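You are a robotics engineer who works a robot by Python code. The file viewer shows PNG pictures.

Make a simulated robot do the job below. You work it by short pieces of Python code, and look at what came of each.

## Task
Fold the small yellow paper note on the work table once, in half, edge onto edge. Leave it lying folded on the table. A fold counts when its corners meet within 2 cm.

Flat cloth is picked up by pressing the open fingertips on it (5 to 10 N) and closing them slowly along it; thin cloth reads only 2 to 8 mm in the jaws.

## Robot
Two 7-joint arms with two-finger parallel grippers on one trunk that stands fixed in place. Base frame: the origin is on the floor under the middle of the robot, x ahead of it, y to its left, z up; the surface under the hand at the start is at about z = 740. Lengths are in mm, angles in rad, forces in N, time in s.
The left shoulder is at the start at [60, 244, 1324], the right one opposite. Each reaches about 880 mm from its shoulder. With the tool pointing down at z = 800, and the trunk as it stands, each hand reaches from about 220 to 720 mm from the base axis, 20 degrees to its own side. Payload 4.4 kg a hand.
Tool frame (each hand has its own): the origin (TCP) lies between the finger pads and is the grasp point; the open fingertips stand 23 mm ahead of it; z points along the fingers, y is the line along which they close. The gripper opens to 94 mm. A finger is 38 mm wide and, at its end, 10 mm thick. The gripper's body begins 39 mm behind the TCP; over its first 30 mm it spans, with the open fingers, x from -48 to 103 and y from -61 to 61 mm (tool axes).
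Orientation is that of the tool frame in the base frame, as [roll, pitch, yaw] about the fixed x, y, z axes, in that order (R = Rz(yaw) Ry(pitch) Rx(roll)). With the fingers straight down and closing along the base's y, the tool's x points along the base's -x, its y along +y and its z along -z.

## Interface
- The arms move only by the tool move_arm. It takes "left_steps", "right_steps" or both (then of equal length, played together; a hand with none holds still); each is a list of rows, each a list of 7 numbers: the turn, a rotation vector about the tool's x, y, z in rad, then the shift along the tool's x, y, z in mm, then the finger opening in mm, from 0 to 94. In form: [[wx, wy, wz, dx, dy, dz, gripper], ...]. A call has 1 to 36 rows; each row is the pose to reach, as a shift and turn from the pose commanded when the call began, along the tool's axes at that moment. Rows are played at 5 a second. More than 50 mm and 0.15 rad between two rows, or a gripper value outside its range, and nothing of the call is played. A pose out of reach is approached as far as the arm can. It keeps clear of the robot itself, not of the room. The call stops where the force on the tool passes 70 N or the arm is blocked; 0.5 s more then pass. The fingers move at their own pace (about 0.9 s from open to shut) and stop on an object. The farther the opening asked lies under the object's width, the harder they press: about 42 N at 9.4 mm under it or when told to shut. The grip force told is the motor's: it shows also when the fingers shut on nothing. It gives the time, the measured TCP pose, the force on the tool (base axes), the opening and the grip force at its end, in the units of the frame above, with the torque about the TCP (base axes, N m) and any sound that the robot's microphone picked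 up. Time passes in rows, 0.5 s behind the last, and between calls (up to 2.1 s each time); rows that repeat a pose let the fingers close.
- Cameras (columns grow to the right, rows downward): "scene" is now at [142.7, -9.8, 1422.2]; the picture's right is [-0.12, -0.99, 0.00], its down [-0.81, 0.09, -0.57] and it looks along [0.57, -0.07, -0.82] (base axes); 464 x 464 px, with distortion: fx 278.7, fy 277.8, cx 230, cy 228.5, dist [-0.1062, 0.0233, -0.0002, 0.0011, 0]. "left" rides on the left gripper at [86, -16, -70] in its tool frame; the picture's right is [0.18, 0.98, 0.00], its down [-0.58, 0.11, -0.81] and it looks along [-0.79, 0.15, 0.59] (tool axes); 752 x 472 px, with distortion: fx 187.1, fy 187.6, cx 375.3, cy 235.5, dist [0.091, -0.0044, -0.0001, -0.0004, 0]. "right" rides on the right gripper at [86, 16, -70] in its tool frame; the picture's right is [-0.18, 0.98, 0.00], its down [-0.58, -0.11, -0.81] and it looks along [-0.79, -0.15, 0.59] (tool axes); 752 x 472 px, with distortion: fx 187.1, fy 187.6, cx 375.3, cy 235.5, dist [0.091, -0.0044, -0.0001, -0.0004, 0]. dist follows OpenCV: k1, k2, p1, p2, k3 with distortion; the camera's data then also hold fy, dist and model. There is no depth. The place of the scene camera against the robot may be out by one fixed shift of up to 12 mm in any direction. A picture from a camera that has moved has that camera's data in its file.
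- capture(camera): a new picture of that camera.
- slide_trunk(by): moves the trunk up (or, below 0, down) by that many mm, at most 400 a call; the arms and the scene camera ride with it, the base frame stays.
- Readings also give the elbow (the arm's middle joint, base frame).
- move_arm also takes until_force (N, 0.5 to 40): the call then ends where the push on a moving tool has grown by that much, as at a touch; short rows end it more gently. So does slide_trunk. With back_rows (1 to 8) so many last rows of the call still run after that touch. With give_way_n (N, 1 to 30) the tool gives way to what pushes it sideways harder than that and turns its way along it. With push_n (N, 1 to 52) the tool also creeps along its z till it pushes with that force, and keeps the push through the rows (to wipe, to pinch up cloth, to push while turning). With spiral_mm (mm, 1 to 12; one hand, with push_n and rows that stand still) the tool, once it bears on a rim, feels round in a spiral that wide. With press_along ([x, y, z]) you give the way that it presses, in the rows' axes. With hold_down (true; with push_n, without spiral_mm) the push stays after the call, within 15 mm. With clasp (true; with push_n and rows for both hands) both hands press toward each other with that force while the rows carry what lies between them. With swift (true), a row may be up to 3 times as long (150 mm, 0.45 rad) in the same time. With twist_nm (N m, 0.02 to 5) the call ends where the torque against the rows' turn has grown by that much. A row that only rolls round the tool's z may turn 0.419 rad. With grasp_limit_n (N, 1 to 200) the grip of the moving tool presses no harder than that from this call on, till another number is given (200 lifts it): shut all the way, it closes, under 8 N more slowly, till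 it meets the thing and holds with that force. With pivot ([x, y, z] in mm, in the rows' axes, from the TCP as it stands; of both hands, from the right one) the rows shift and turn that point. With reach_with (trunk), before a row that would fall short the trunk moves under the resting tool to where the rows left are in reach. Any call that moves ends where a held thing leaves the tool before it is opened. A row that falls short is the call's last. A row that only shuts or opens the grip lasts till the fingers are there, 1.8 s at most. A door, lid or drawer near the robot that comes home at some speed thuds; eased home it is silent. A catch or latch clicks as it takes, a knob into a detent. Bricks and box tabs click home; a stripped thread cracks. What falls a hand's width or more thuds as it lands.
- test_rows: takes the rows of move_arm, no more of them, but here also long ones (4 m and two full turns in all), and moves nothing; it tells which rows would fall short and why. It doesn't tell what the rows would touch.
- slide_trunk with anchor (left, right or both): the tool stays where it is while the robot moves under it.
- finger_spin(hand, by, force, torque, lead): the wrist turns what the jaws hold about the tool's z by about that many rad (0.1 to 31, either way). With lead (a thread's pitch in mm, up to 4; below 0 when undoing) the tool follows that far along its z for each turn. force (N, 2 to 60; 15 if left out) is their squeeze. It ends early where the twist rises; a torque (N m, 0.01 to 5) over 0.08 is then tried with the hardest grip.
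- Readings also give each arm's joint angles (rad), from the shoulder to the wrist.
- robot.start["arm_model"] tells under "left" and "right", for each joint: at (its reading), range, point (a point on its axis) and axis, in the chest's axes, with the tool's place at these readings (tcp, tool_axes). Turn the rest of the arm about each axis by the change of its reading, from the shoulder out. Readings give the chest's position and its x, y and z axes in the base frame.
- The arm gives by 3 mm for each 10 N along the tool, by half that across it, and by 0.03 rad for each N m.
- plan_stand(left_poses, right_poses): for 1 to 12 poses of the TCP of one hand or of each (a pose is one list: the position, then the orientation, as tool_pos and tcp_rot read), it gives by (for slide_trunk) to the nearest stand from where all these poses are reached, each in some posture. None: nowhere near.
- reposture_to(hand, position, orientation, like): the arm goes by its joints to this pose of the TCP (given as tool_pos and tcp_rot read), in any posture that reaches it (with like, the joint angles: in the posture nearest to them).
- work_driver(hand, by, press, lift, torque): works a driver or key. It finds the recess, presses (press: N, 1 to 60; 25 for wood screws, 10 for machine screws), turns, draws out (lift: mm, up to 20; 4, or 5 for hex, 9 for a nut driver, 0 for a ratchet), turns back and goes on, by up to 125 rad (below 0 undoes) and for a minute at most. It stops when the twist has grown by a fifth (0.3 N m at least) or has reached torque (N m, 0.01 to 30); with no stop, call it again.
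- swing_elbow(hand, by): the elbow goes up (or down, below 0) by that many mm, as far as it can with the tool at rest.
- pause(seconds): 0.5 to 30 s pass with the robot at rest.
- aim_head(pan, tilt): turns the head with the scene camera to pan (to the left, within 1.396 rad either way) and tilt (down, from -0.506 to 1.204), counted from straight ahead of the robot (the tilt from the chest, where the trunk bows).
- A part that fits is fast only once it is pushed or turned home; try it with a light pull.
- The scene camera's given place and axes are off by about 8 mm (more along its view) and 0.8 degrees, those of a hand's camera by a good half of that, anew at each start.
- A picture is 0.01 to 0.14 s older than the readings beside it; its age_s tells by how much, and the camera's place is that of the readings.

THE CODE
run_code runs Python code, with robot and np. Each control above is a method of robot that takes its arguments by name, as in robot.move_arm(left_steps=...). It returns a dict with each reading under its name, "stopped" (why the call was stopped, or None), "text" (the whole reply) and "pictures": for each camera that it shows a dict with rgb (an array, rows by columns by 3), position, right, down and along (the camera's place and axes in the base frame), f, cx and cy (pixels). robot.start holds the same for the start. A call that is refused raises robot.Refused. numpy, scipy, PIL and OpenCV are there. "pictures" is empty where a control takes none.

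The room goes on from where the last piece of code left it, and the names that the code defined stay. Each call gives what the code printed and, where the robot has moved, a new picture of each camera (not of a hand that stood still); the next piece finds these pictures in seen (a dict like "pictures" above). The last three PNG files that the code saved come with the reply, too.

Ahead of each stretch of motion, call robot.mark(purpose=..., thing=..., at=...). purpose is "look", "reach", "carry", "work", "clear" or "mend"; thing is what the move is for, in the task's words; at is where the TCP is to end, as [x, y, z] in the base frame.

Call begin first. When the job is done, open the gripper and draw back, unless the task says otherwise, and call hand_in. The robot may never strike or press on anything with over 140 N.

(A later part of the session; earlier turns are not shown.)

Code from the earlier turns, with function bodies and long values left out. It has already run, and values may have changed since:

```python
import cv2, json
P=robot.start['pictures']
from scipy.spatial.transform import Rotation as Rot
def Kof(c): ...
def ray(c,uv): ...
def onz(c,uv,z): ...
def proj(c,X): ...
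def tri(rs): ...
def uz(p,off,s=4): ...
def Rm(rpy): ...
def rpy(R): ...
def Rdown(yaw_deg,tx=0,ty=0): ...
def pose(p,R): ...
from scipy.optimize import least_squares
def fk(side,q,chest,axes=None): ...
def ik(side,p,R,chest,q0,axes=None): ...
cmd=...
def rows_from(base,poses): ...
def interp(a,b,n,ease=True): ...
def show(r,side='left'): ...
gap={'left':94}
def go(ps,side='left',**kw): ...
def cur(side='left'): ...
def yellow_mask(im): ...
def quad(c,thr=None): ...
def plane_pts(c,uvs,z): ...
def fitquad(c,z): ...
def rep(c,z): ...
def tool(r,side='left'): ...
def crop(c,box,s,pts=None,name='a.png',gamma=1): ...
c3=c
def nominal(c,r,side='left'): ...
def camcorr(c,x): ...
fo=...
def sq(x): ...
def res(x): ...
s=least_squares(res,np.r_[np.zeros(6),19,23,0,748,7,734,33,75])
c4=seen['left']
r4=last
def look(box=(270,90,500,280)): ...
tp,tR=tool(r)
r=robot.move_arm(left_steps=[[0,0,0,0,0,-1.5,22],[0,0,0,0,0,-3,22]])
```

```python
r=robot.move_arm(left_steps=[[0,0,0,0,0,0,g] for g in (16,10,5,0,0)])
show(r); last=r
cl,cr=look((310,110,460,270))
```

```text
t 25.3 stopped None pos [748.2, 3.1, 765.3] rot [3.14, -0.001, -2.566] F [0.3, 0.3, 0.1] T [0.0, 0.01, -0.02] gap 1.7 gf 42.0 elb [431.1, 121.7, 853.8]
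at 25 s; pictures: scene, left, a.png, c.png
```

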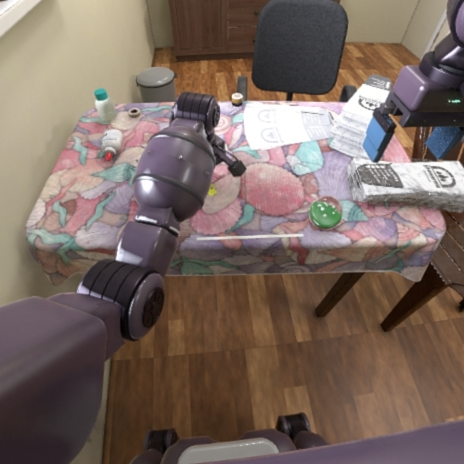

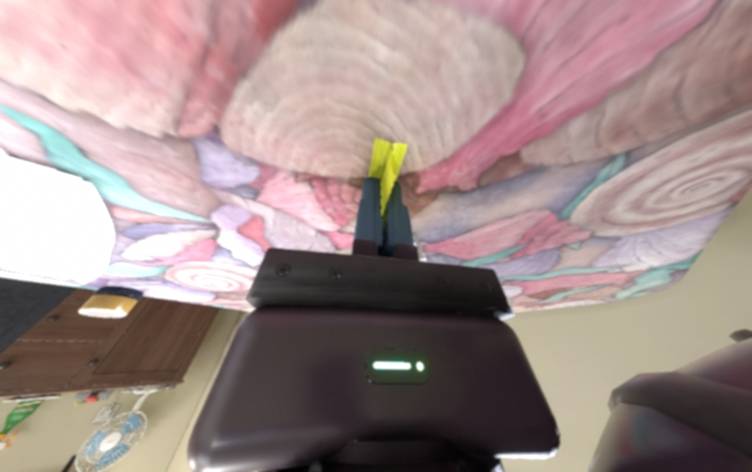

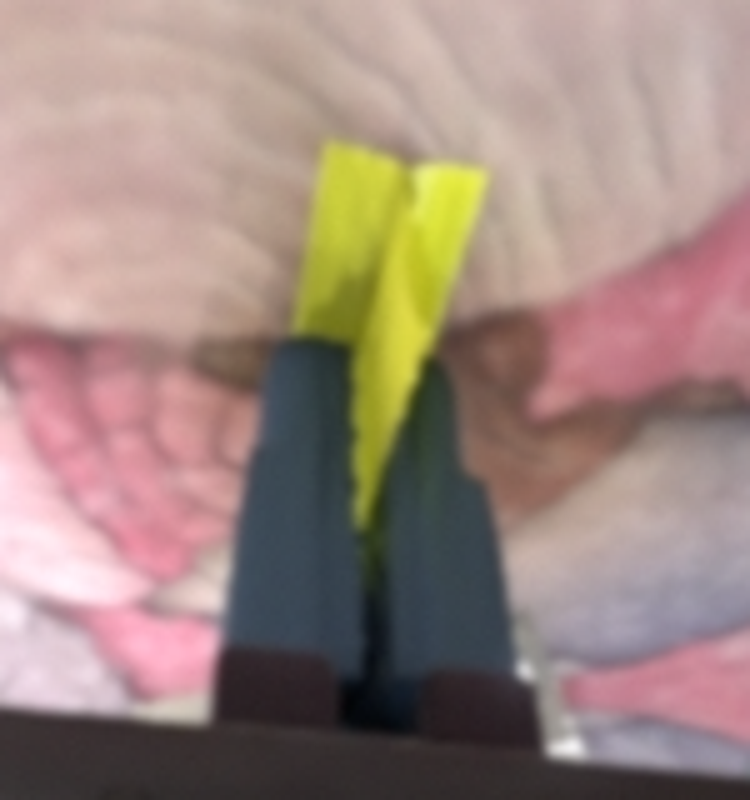

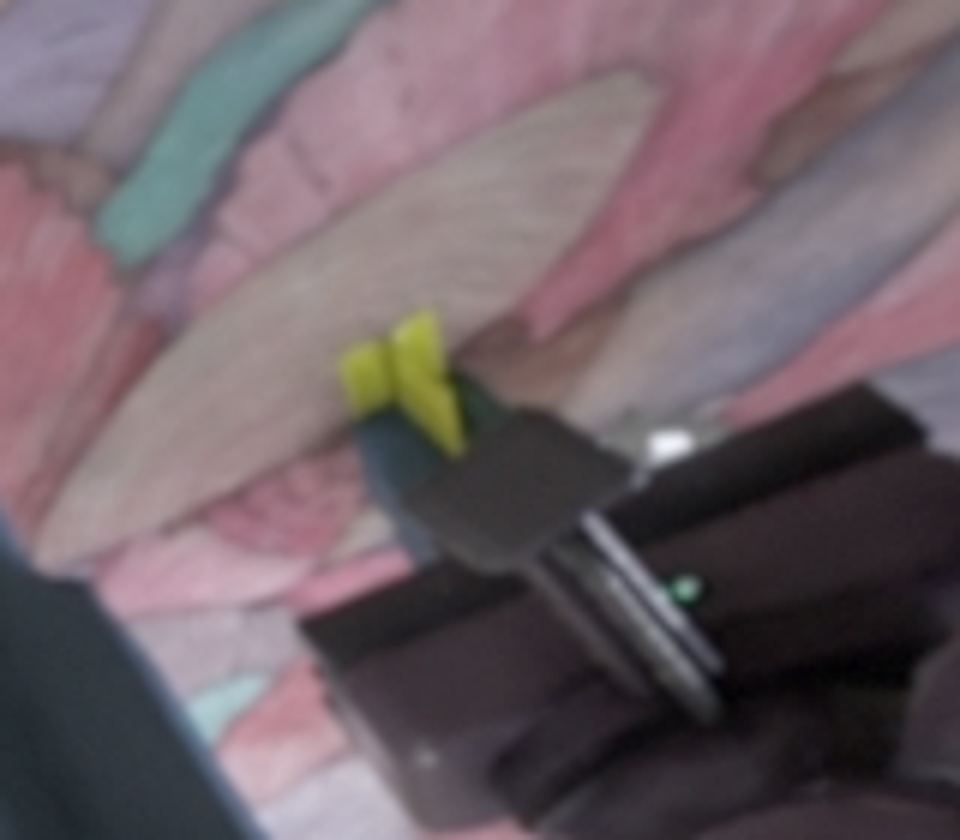

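```python
robot.mark(purpose='carry',thing='yellow paper note',at=[748,3,777])
r=robot.move_arm(left_steps=[[0,0,0,0,0,-d,0] for d in (4,9,12)])
show(r); last=r
cl,cr=look((330,110,440,270))
crop(cl,(350,120,430,240),10,None,'b.png')
```

```text
t 26.2 stopped None pos [747.5, 2.3, 778.2] rot [3.14, -0.001, -2.566] F [1.0, 0.1, 0.2] T [-0.03, 0.02, 0.05] gap 1.7 gf 42.0 elb [433.7, 123.0, 855.5]
at 26 s; pictures: scene, left, a.png, c.png, b.png
```

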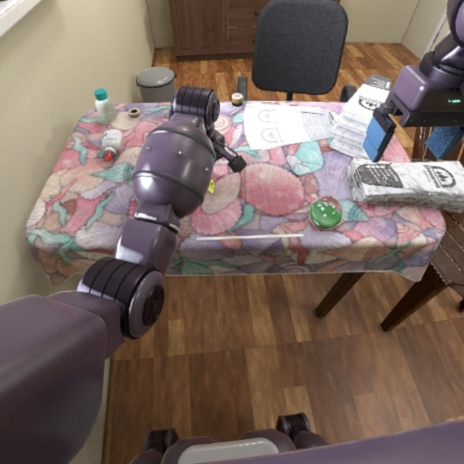

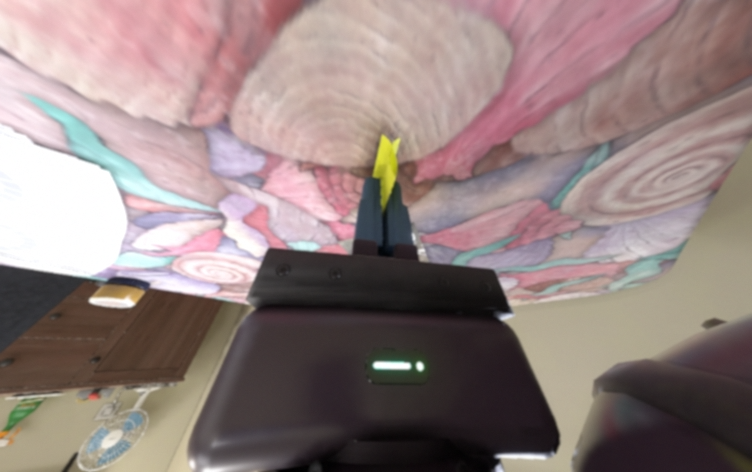

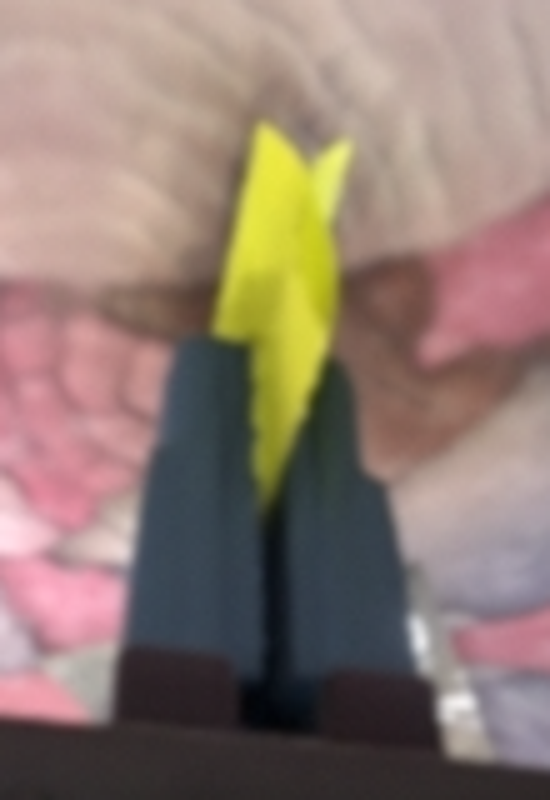

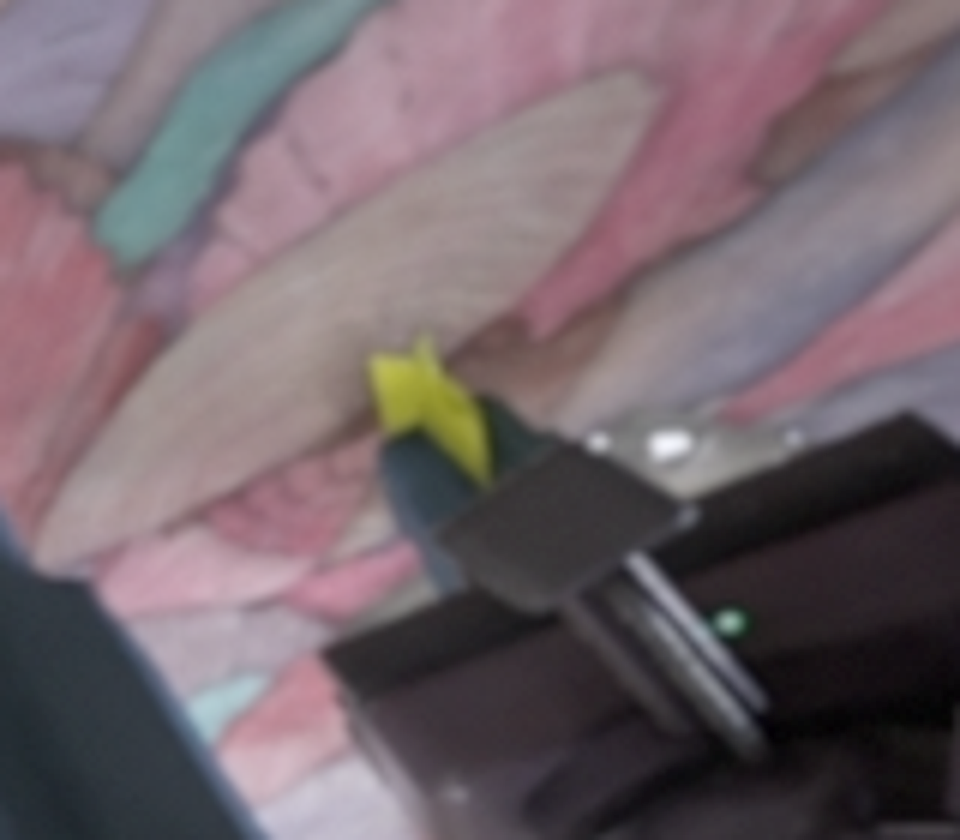

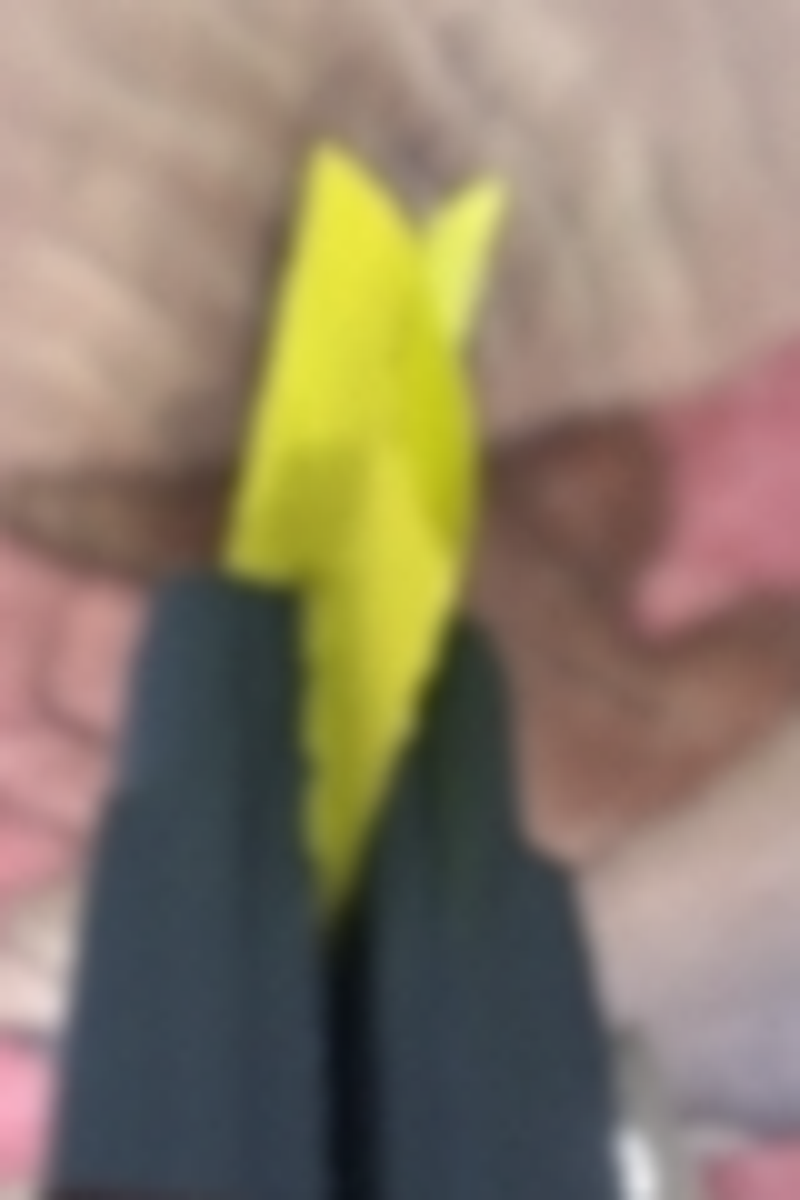

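```python
ZT=741.0
Rv=Rdown(33.1); u=Rv[:,0].copy(); v=Rv[:,1].copy(); ctr=np.array([747.9,2.7,ZT])
tp,tR=tool(last); cmd['left']=(tp,tR); gap['left']=0
Rt=Rdown(33.1,45)
E=ctr-15*v+[0,0,1.0]
e_loc=np.array([0,4.7,31.5])
E0=tp+tR@e_loc
ps=[]
n=10
for i in range(1,n+1):
    s_=i/n; s1=0.5*s_+0.5*(3*s_**2-2*s_**3)
    R=tR@Rot.from_rotvec(s1*Rot.from_matrix(tR.T@Rt).as_rotvec()).as_matrix()
    e=E0*(1-s1)+E*s1+[0,0,4*np.sin(np.pi*s_)]
    ps.append((e-R@e_loc,R,0))
print(ps[-1][0]); lay=ps
print(robot.test_rows(left_steps=rows_from(cmd['left'],ps))['text'])
q=np.array(last['left_joint angles'])
for p,R,g in ps:
    q,e=ik('left',p,R,np.array(last['chest position']),q,last['chest axes']); pts=fk('left',q,np.array(last['chest position']),last['chest axes'])[2]
    print(round(e,1),q,'elbow',pts[3],'wrist',pts[5])
```

```text
[745.74   6.01 767.6 ]
every row is in reach
0.0 [ 1.21 -0.12  0.05  1.22 -0.05 -1.89  0.93] elbow [428.44 123.43 849.56] wrist [743.12   9.3  941.15]
0.0 [ 1.19 -0.12  0.07  1.27 -0.03 -1.86  0.91] elbow [421.21 124.69 842.64] wrist [736.8   19.08 941.06]
0.0 [ 1.15 -0.13  0.09  1.32  0.   -1.81  0.9 ] elbow [412.27 125.85 834.73] wrist [729.24  30.76 939.26]
0.0 [ 1.12 -0.14  0.11  1.37  0.04 -1.76  0.88] elbow [402.12 126.72 826.48] wrist [720.98  43.53 935.29]
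0.0 [ 1.08 -0.15  0.13  1.42  0.08 -1.7   0.85] elbow [391.27 127.21 818.46] wrist [712.56  56.54 928.98]
0.0 [ 1.05 -0.16  0.16  1.46  0.13 -1.63  0.82] elbow [380.37 127.29 811.12] wrist [704.5   68.98 920.56]
0.0 [ 1.01 -0.17  0.18  1.48  0.19 -1.57  0.79] elbow [370.08 127.06 804.79] wrist [697.24  80.19 910.64]
0.0 [ 0.99 -0.18  0.2   1.5   0.24 -1.51  0.75] elbow [361.02 126.65 799.66] wrist [691.13  89.62 900.15]
0.0 [ 0.97 -0.19  0.22  1.51  0.29 -1.46  0.72] elbow [353.72 126.22 795.8 ] wrist [686.38  96.94 890.23]
0.0 [ 0.95 -0.2   0.23  1.51  0.33 -1.42  0.69] elbow [348.55 125.91 793.19] wrist [683.14 101.95 882.15]
at 26 s; pictures: scene
```

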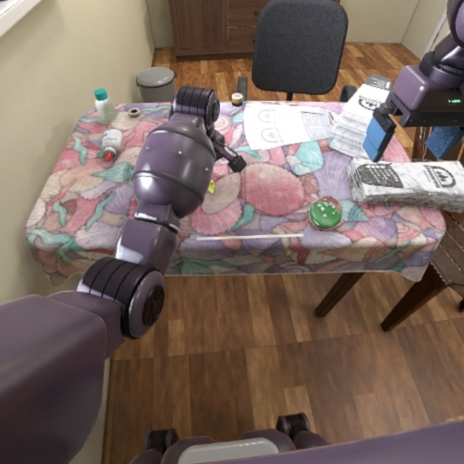

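```python
robot.mark(purpose='carry',thing='yellow paper note',at=[float(a) for a in lay[-1][0]])
r=go(lay); last=r
tp,tR=tool(r); print('edge',tp+tR@e_loc,'finger corner',tp+tR@[0,10,23],'body corner',tp+tR@[0,61,-39])
cl,cr=look((300,100,480,270))
```

```text
t 28.6 stopped None pos [744.2, 7.2, 765.9] rot [-2.356, 0.001, -2.565] F [0.5, 0.2, 0.1] T [0.05, 0.02, -0.01] gap 1.7 gf 42.5 elb [349.9, 142.8, 789.2]
edge [754.56  -8.68 740.31] finger corner [749.23  -0.5  742.57] body corner [705.67  66.48 750.33]
at 29 s; pictures: scene, left, a.png, c.png
```

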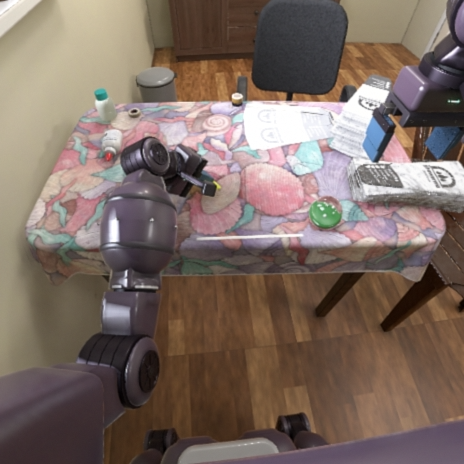

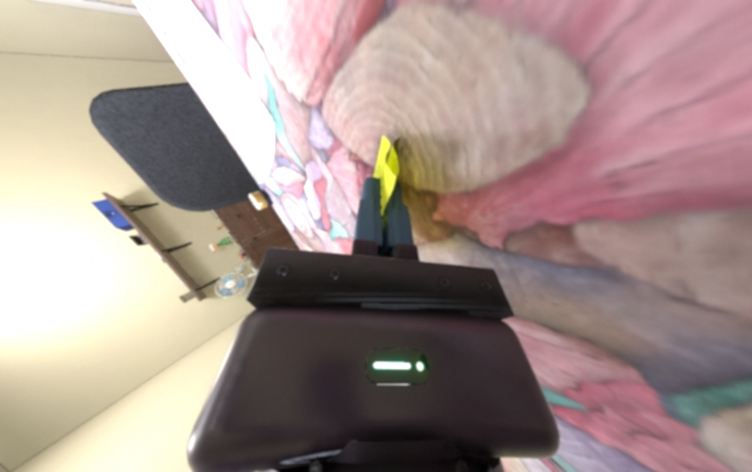

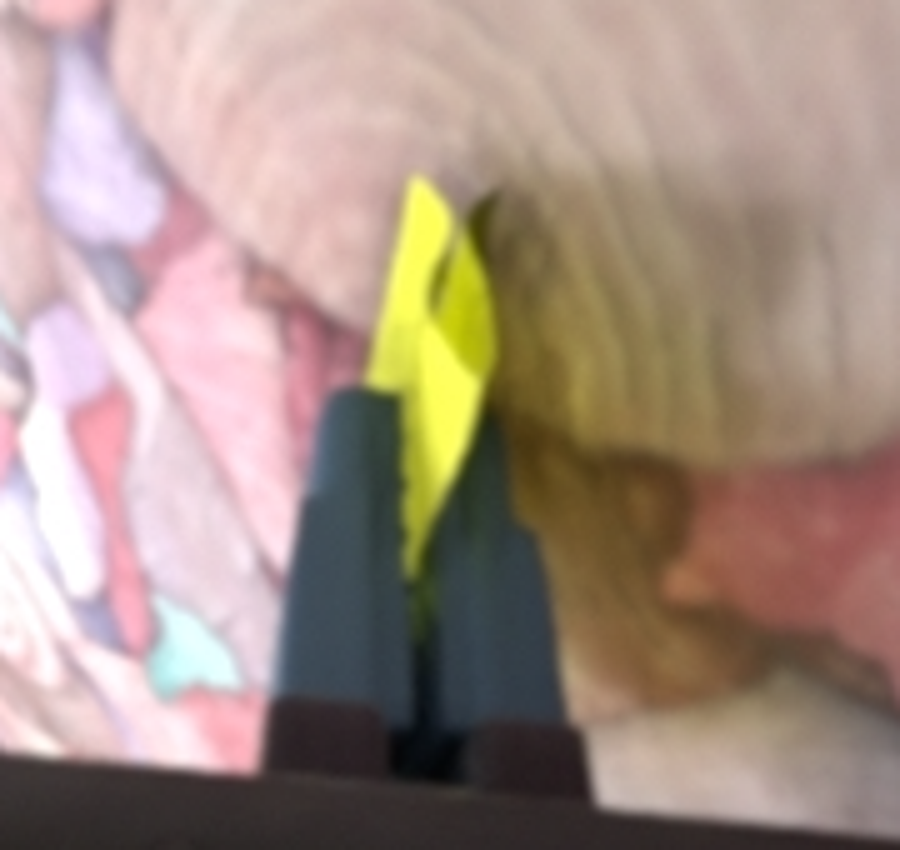

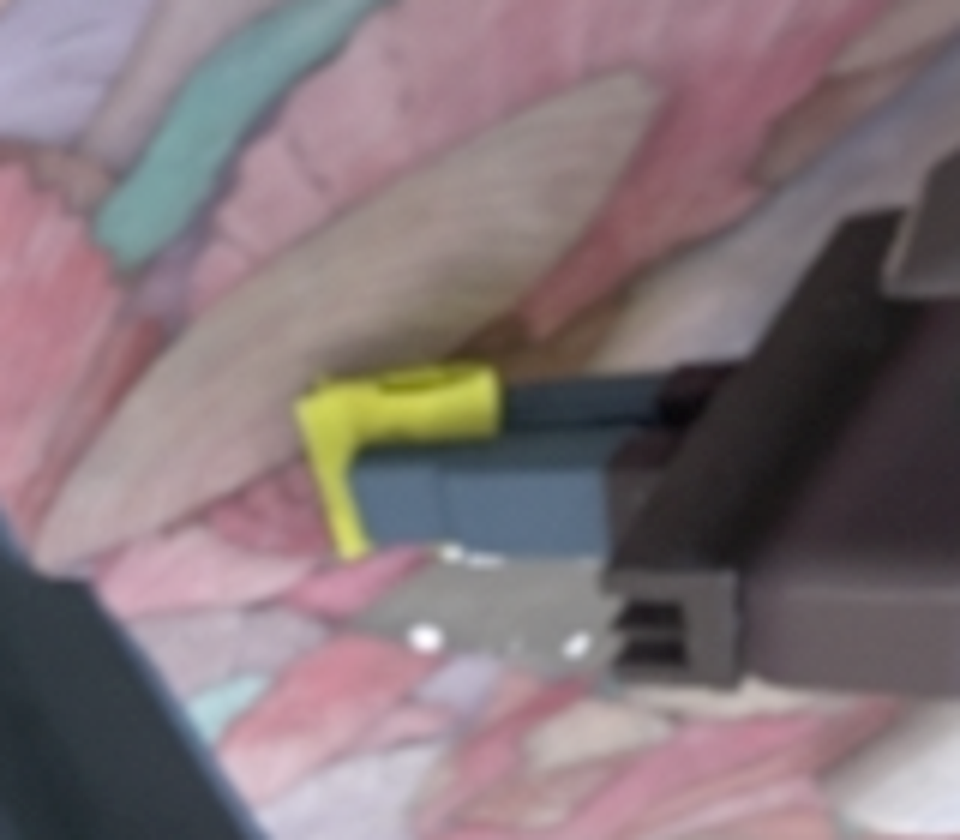

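```python
p0,R_=cmd['left']
ps=[(p0-R_[:,1]*((g-1.7)/2+0.5),R_,g) for g in (8,15,22,29,36)]
robot.mark(purpose='clear',thing='yellow paper note',at=[float(a) for a in ps[-1][0]])
r=go(ps); last=r
cl,cr=look((290,90,490,270))
```

```text
t 30.5 stopped None pos [753.3, -4.9, 780.4] rot [-2.357, 0.002, -2.565] F [-0.3, 0.1, 0.7] T [-0.02, -0.01, -0.02] gap 35.7 gf 0.0 elb [362.9, 143.4, 796.3]
at 31 s; pictures: scene, left, a.png, c.png
```

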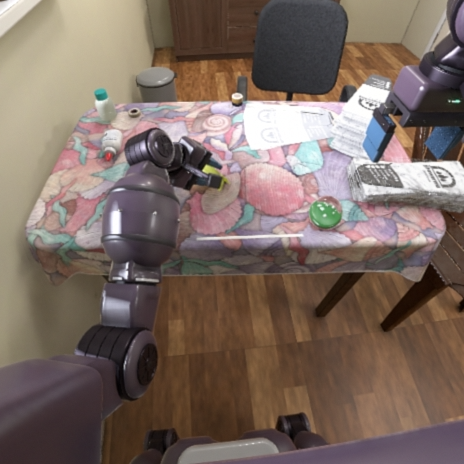

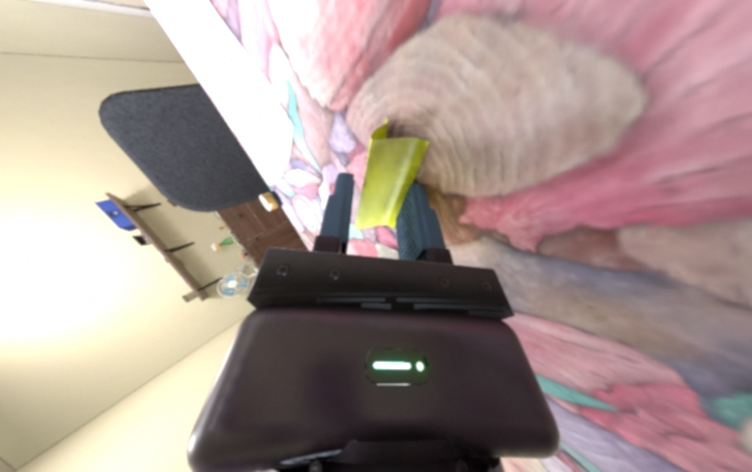

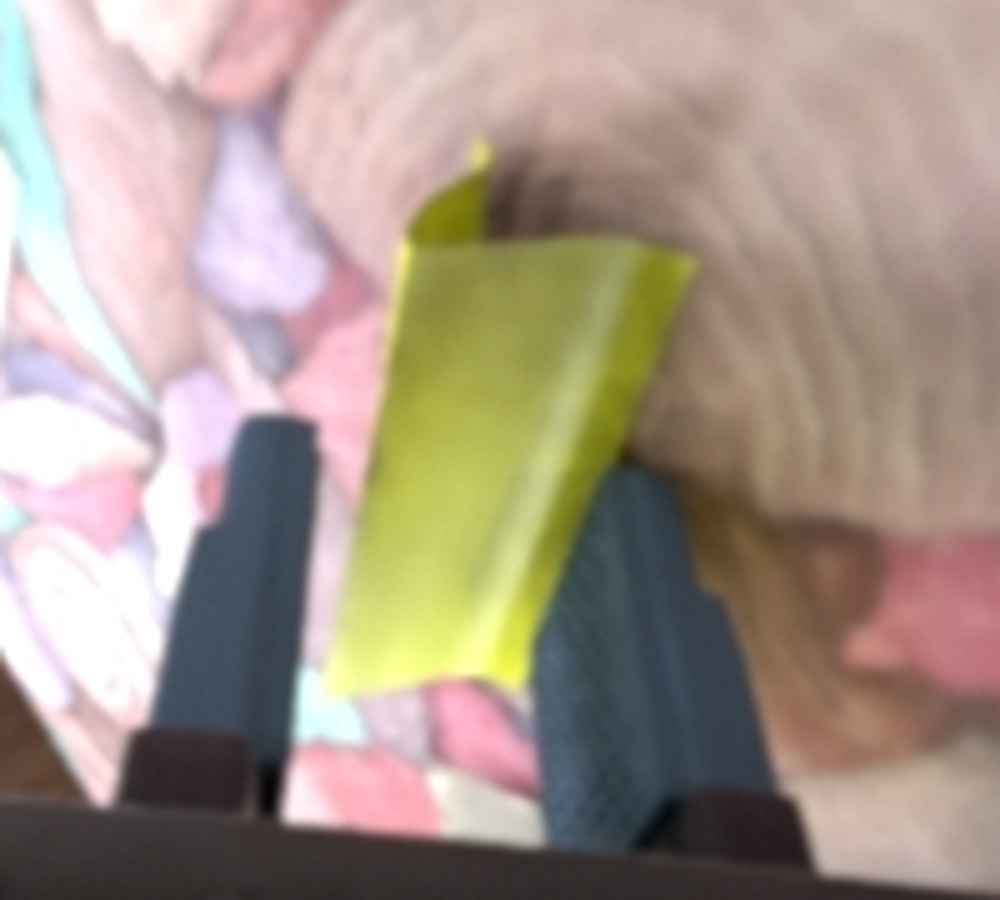

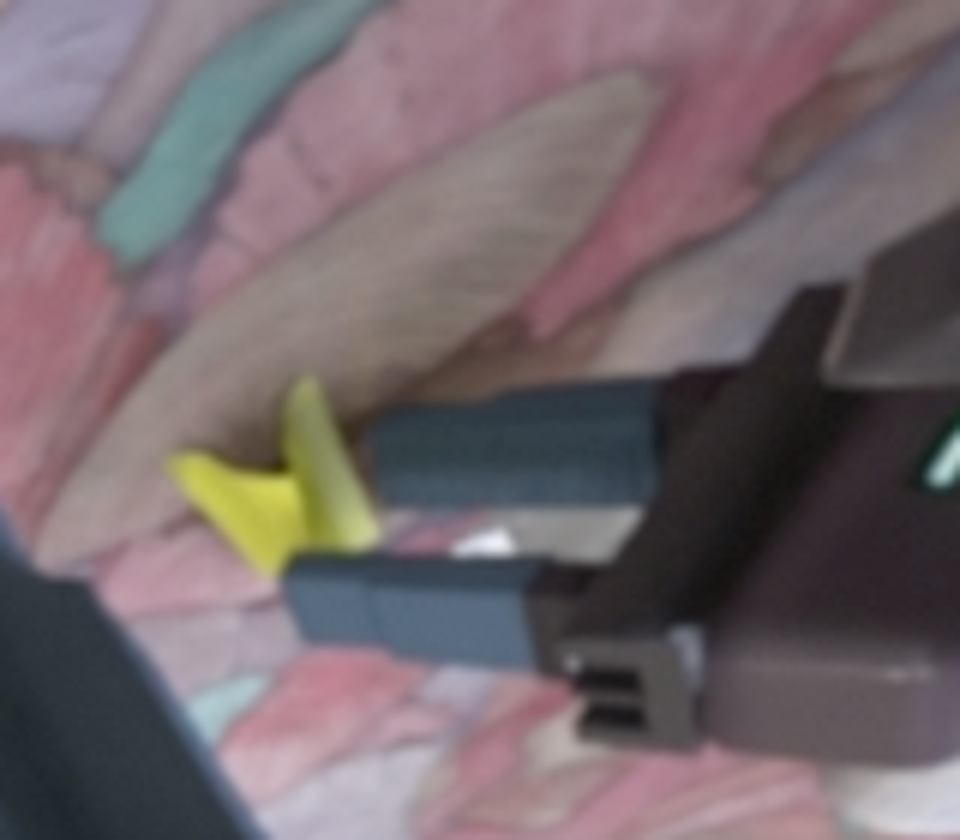

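```python
cl5,cr5,r5=cl,cr,last
# register the right camera on the flat note as first seen (known from the left camera and the touch)
flat=sq(np.r_[748.0,2.9,741.0,33.2,75.0])
tp4,tR4=tool(r4)
def refit():
    obs=[(P['left'],proj(P['left'],np.c_[fitquad(P['left'],734),np.full(4,734)])),(c3,proj(c3,np.c_[fitquad(c3,734),np.full(4,734)])),
         (c4,np.array([uz(p,(270,90),6) for p in [(298,230),(1124,392),(850,864),(334,802)]]))]
    def res(x):
        out=[x[:3]/4,x[3:6]/0.007,[(x[6]-19)/1,(x[7]-23)/1,x[8]/0.5,(x[13]-75.5)/1,(x[11]-(764.6-x[7]-0.3))/0.5]]
        for cc,rr,g,off,ob in fo:
            tp,tR=tool(rr); cn=camcorr(cc,x)
            for (sx,sy),uv in ob.items(): out.append((proj(cn,tp+tR@np.array([sx*x[6],sy*(g/2+x[8]),x[7]]))[0]-uz(uv,off,6))/0.7)
        for cc,uv in obs:
            for p in proj(camcorr(cc,x),sq(x[9:14])): out.append((p-uv[np.argmin(np.linalg.norm(uv-p,axis=1))])/0.7)
        return np.concatenate(out)
    return least_squares(res,s.x)
s2=refit(); print(s2.x[:3],np.degrees(s2.x[3:6]),s2.x[6:],np.abs(s2.fun).max()); XC=s2.x[:6]
flat=sq(s2.x[9:14])
uvr=proj(P['right'],np.c_[fitquad(P['right'],734),np.full(4,734)])
def camr(c,x):
    d=dict(c); Rw=np.stack([c['right'],c['down'],c['along']],1); U,_,Vt=np.linalg.svd(Rw); Rw=U@Vt
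    d['position']=c['position']+x[:3]; d['right'],d['down'],d['along']=(Rw@Rot.from_rotvec(x[3:6]).as_matrix()).T; return d
def resr(x):
    out=[x[:3]/4,x[3:]/0.007]
    for p in proj(camr(P['right'],x),flat): out.append((p-uvr[np.argmin(np.linalg.norm(uvr-p,axis=1))])/0.5)
    return np.concatenate(out)
s3=least_squares(resr,np.zeros(6)); XR=s3.x; print(XR[:3],np.degrees(XR[3:]),s3.fun[6:])
def loc(X): return np.array([(X-ctr)@u,(X-ctr)@v,X[2]-ZT])
def T2(cl,pl,cr,pr):
    X,e=tri([ray(camcorr(cl,XC),pl),ray(camr(cr,XR),pr)]); return loc(X),np.round(e[0],1)
for n,a,b in [('-y near',(483,140),(168,460)),('apex near',(408,243),(295,478)),('+y near',(697,260),(308,375)),('+y far',(530,688),(380,530))]:
    print(n,T2(cl,uz(a,(290,90),5),cr,uz(b,(490,90),6)),'on table',loc(onz(camcorr(cl,XC),uz(a,(290,90),5),ZT)))
for z in (30,33,36): print(z,loc(onz(camcorr(cl,XC),uz((408,243),(290,90),5),ZT+z)),loc(onz(camcorr(cl,XC),uz((328,697),(290,90),5),ZT+z)))
crop(cl,(345,105,445,240),9,None,'a.png'); crop(cr,(505,140,575,200),14,None,'b.png',0.8)
crop(seen['scene'],(170,140,260,220),10,None,'c.png')
```

```text
[ 5.85 -3.22 -6.2 ] [-0.37 -0.2  -0.05] [ 18.21  23.49   0.75 745.53   0.66 740.3   33.01  75.35] 2.2509493969445367
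[ 1.3  -0.84 -0.47] [-0.07 -0.08  0.13] [ 0.42  1.04 -0.2  -0.81  0.24  0.16 -0.44 -0.41]
-y near (array([ 37.61, -50.7 ,  -0.78]), np.float64(0.4)) on table [ 37.59 -50.48   0.  ]
apex near (array([ 41.32, -32.84,  31.27]), np.float64(0.3)) on table [ 19.86 -60.34   0.  ]
+y near (array([ 38.38, -17.39,  -3.48]), np.float64(0.5)) on table [ 39.63 -16.2    0.  ]
+y far (array([-36.29, -13.11,   1.05]), np.float64(0.7)) on table [-38.7  -13.86   0.  ]
30 [ 40.14 -34.21  30.  ] [-40.94 -35.95  30.  ]
33 [ 42.17 -31.59  33.  ] [-35.72 -33.27  33.  ]
36 [ 44.19 -28.98  36.  ] [-30.51 -30.58  36.  ]
at 31 s; pictures: a.png, b.png, c.png
```

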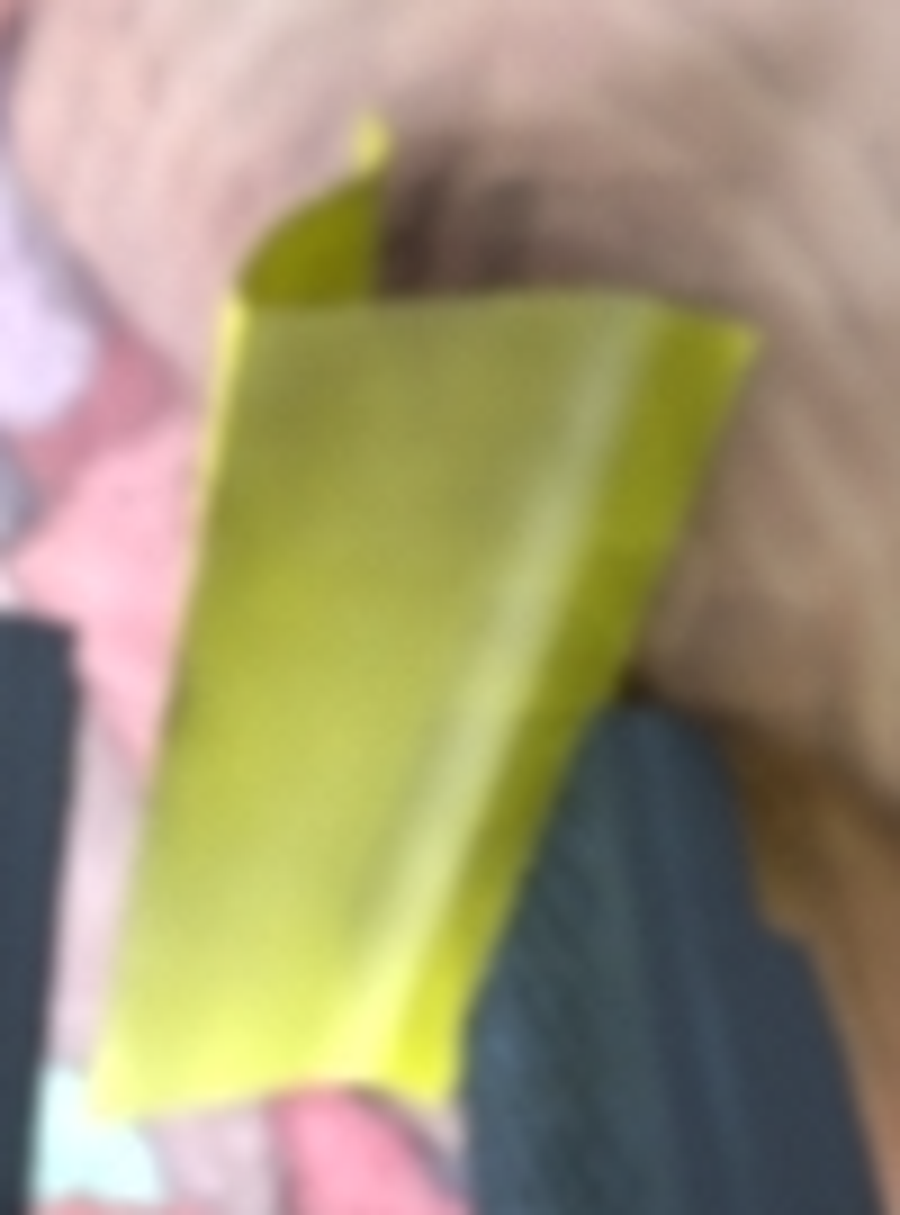

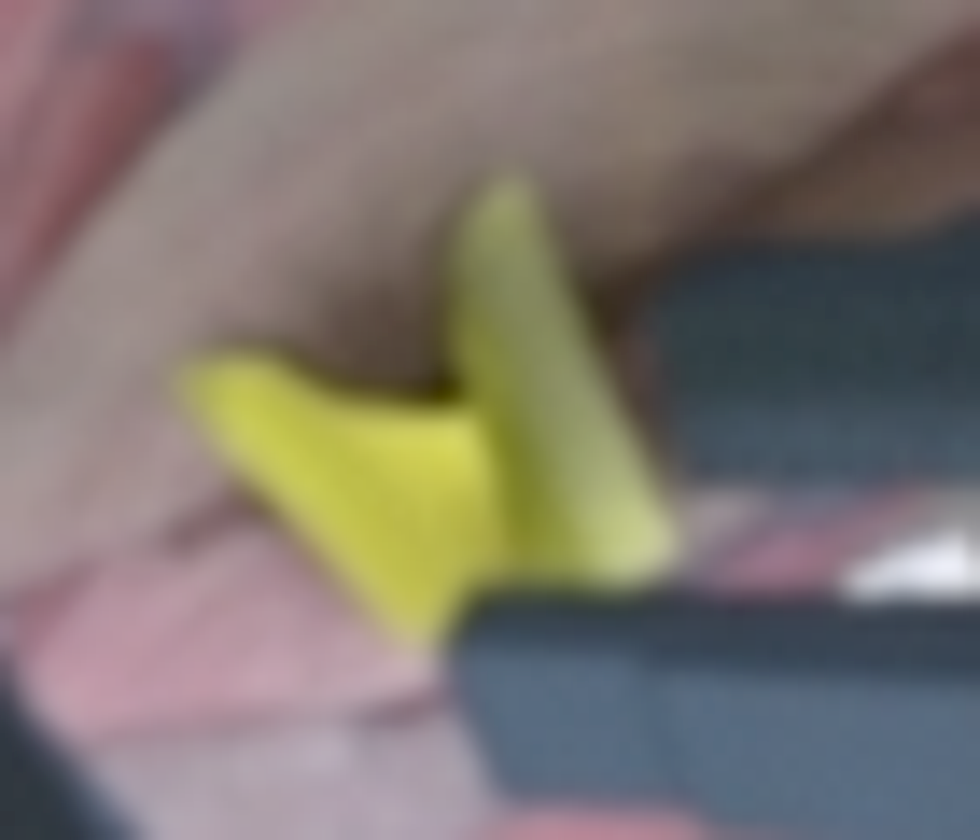

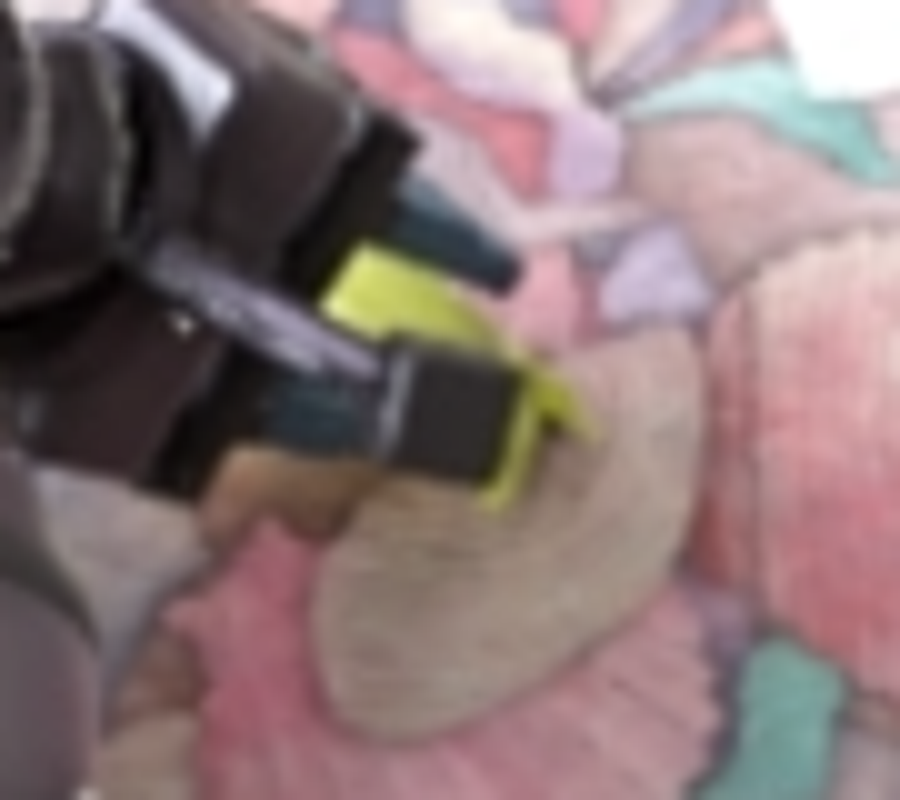

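```python
def W(a,b,z): return ctr+a*u+b*v+np.array([0,0,z])
def finger_pts(p,R,g):
    out=[]
    for sg in (1,-1):
        for y,z in [(0,z) for z in np.arange(-30,23.1,1.5)]+[(y,23) for y in np.arange(0,9.1,1.5)]+[(10,20)]:
            out.append(loc(p+R@np.array([0,sg*(g/2+y),z]))[1:])
    return np.array(out)
def clear(ps,poly):
    poly=np.array(poly,np.float32)
    for p,R,g in ps:
        F=finger_pts(p,R,g); d=min(-cv2.pointPolygonTest(poly,(float(a),float(b)),True) for a,b in F)
        print(loc(p),round(g),'paper',round(d,1),'table',F[:,1].min().round(1))
tent=[(-50.5,0),(-43.5,6.5),(-33.3,33),(-23,6.5),(-15,0)]
key=[cur(),(W(3,-14,44),Rdown(33.1,37),43),(W(8,-20,45),Rdown(33.1,27),48),(W(13,-26,42),Rdown(33.1,17),48),(W(18,-31,37),Rdown(33.1,8),48),(W(20.5,-33,31),Rdown(33.1,2),48),(W(21,-33,27),Rdown(33.1),48),(W(21,-33,25),Rdown(33.1),48)]
fine=[q for a,b in zip(key[:-1],key[1:]) for q in interp(a,b,2,False)]
clear(fine,tent)
print(robot.test_rows(left_steps=rows_from(cmd['left'],key[1:]))['text'])
```

```text
[  1.5  -11.26  41.54] 40 paper 8.7 table 5.3
[  3. -14.  44.] 43 paper 12.6 table 7.3
[  5.5 -17.   44.5] 46 paper 13.3 table 8.2
[  8. -20.  45.] 48 paper 14.3 table 9.5
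[ 10.5 -23.   43.5] 48 paper 13.8 table 9.8
[ 13. -26.  42.] 48 paper 13.4 table 10.4
[ 15.5 -28.5  39.5] 48 paper 12.3 table 9.9
[ 18. -31.  37.] 48 paper 11.3 table 9.6
[ 19.25 -32.    34.  ] 48 paper 10.1 table 8.2
[ 20.5 -33.   31. ] 48 paper 8.8 table 6.9
[ 20.75 -33.    29.  ] 48 paper 7.9 table 5.4
[ 21. -33.  27.] 48 paper 7.2 table 4.0
[ 21. -33.  26.] 48 paper 6.7 table 3.0
[ 21. -33.  25.] 48 paper 6.3 table 2.0
every row is in reach
at 31 s; pictures: scene
```

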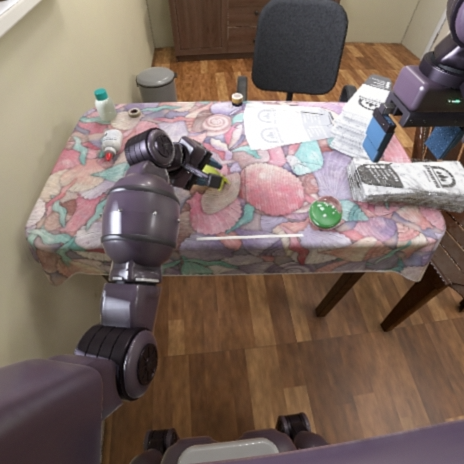

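```python
robot.mark(purpose='mend',thing='yellow paper note',at=[float(a) for a in key[-1][0]])
r=go(key[1:]); last=r; print(loc(tool(r)[0]))
cl,cr=look((290,110,490,280))
```

```text
Traceback (most recent call last):
  File "code25", line 3, in <module>
    r=go(key[1:]); last=r; print(loc(tool(r)[0]))
  File "code6", line 6, in go
    r=robot.move_arm(**{side+'_steps':rows_from(cmd[side],ps)},**kw)
Refused: row 2 steps farther than a row can; nothing moved
at 31 s; pictures: scene
```

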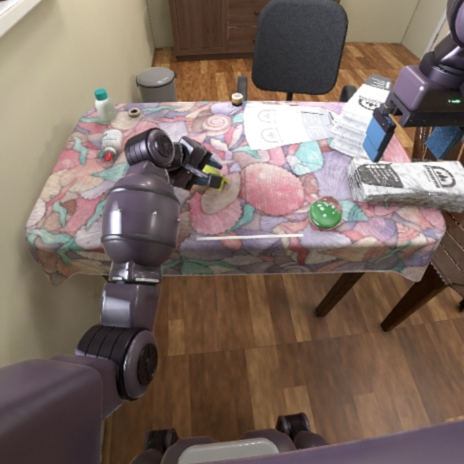

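```python
r=go(fine[:10]+[fine[11],fine[13]]); last=r; print(loc(tool(r)[0]))
cl,cr=look((290,110,490,280))
```

```text
t 33.2 stopped None pos [747.6, -36.0, 765.8] rot [3.137, -0.002, -2.56] F [0.7, -0.3, -0.3] T [0.0, 0.01, 0.02] gap 47.8 gf 0.1 elb [440.3, 114.8, 866.5]
[ 21.39 -32.26  24.8 ]
at 33 s; pictures: scene, left, a.png, c.png
```

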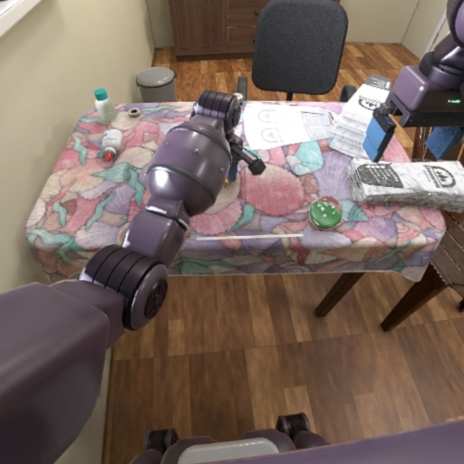

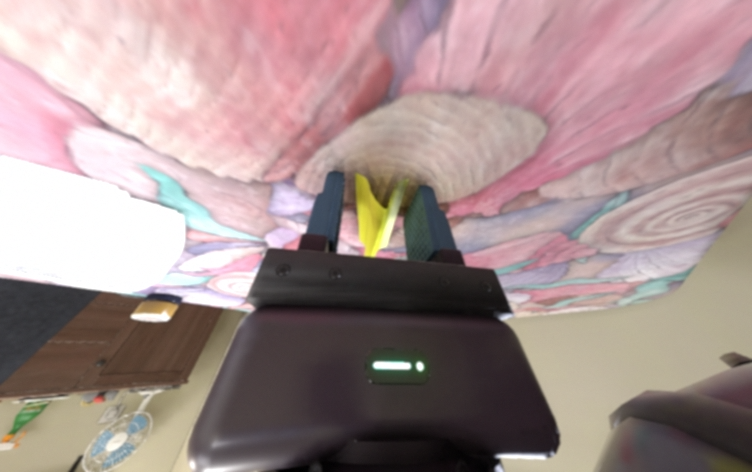

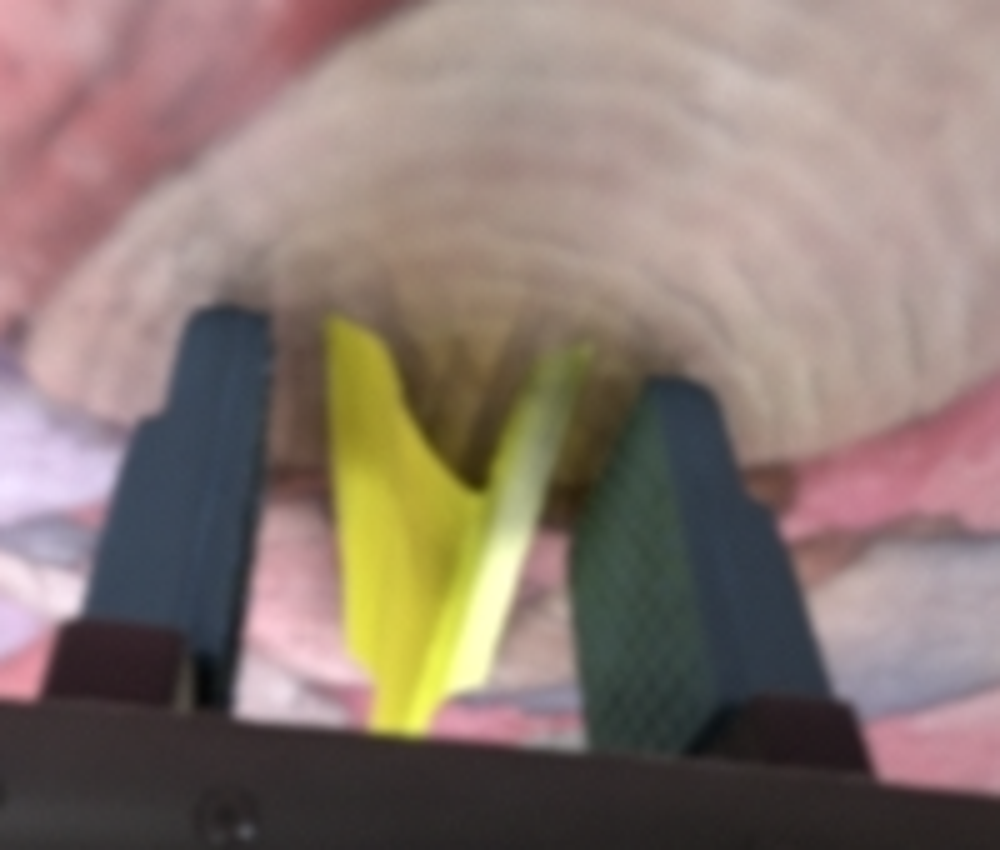

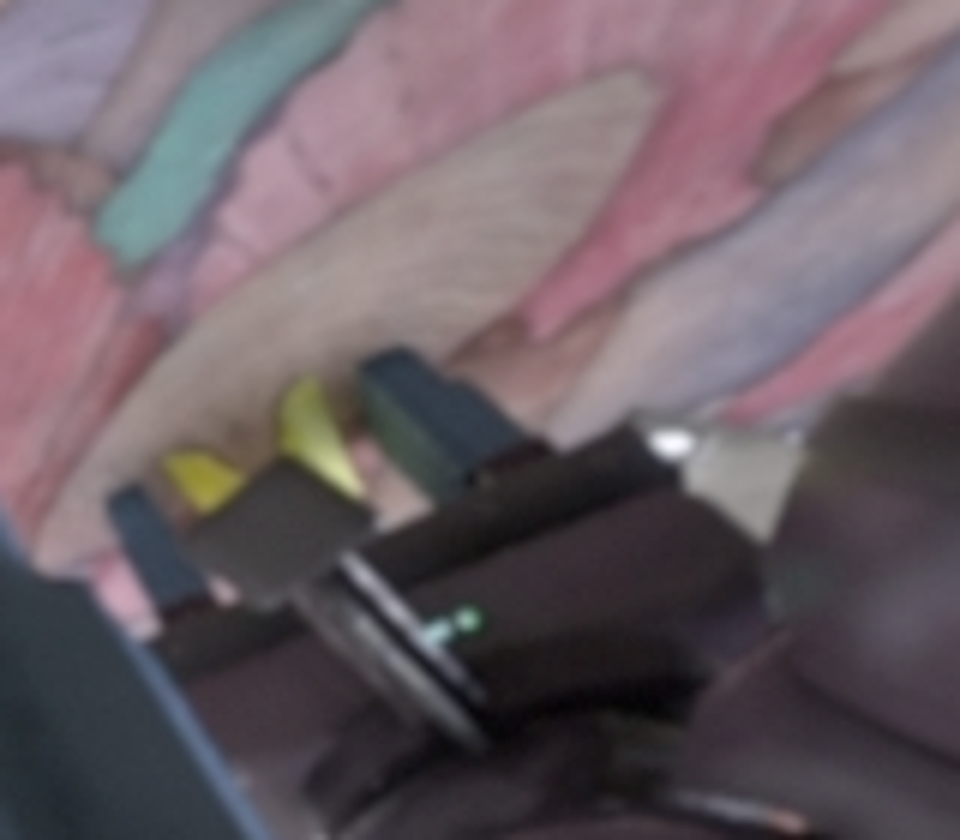

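```python
robot.mark(purpose='work',thing='yellow paper note',at=[747.6,-36.0,764])
r=robot.move_arm(left_steps=[[0.003,0,0,0,0,d,g] for d,g in [(1,48),(2,48),(2,48),(2,38),(2,28),(2,18),(2,9),(2,0),(2,0)]],push_n=3.5)
show(r); last=r; print(loc(tool(r)[0]))
cl,cr=look((330,130,450,270))
```

```text
t 41.0 stopped None pos [747.2, -35.6, 762.9] rot [-3.139, 0.001, -2.562] F [0.2, -0.5, 3.5] T [-0.01, 0.04, 0.04] gap 1.5 gf 19.3 elb [441.2, 118.3, 865.2]
[ 21.5 -31.7  21.9]
at 41 s; pictures: scene, left, a.png, c.png
```

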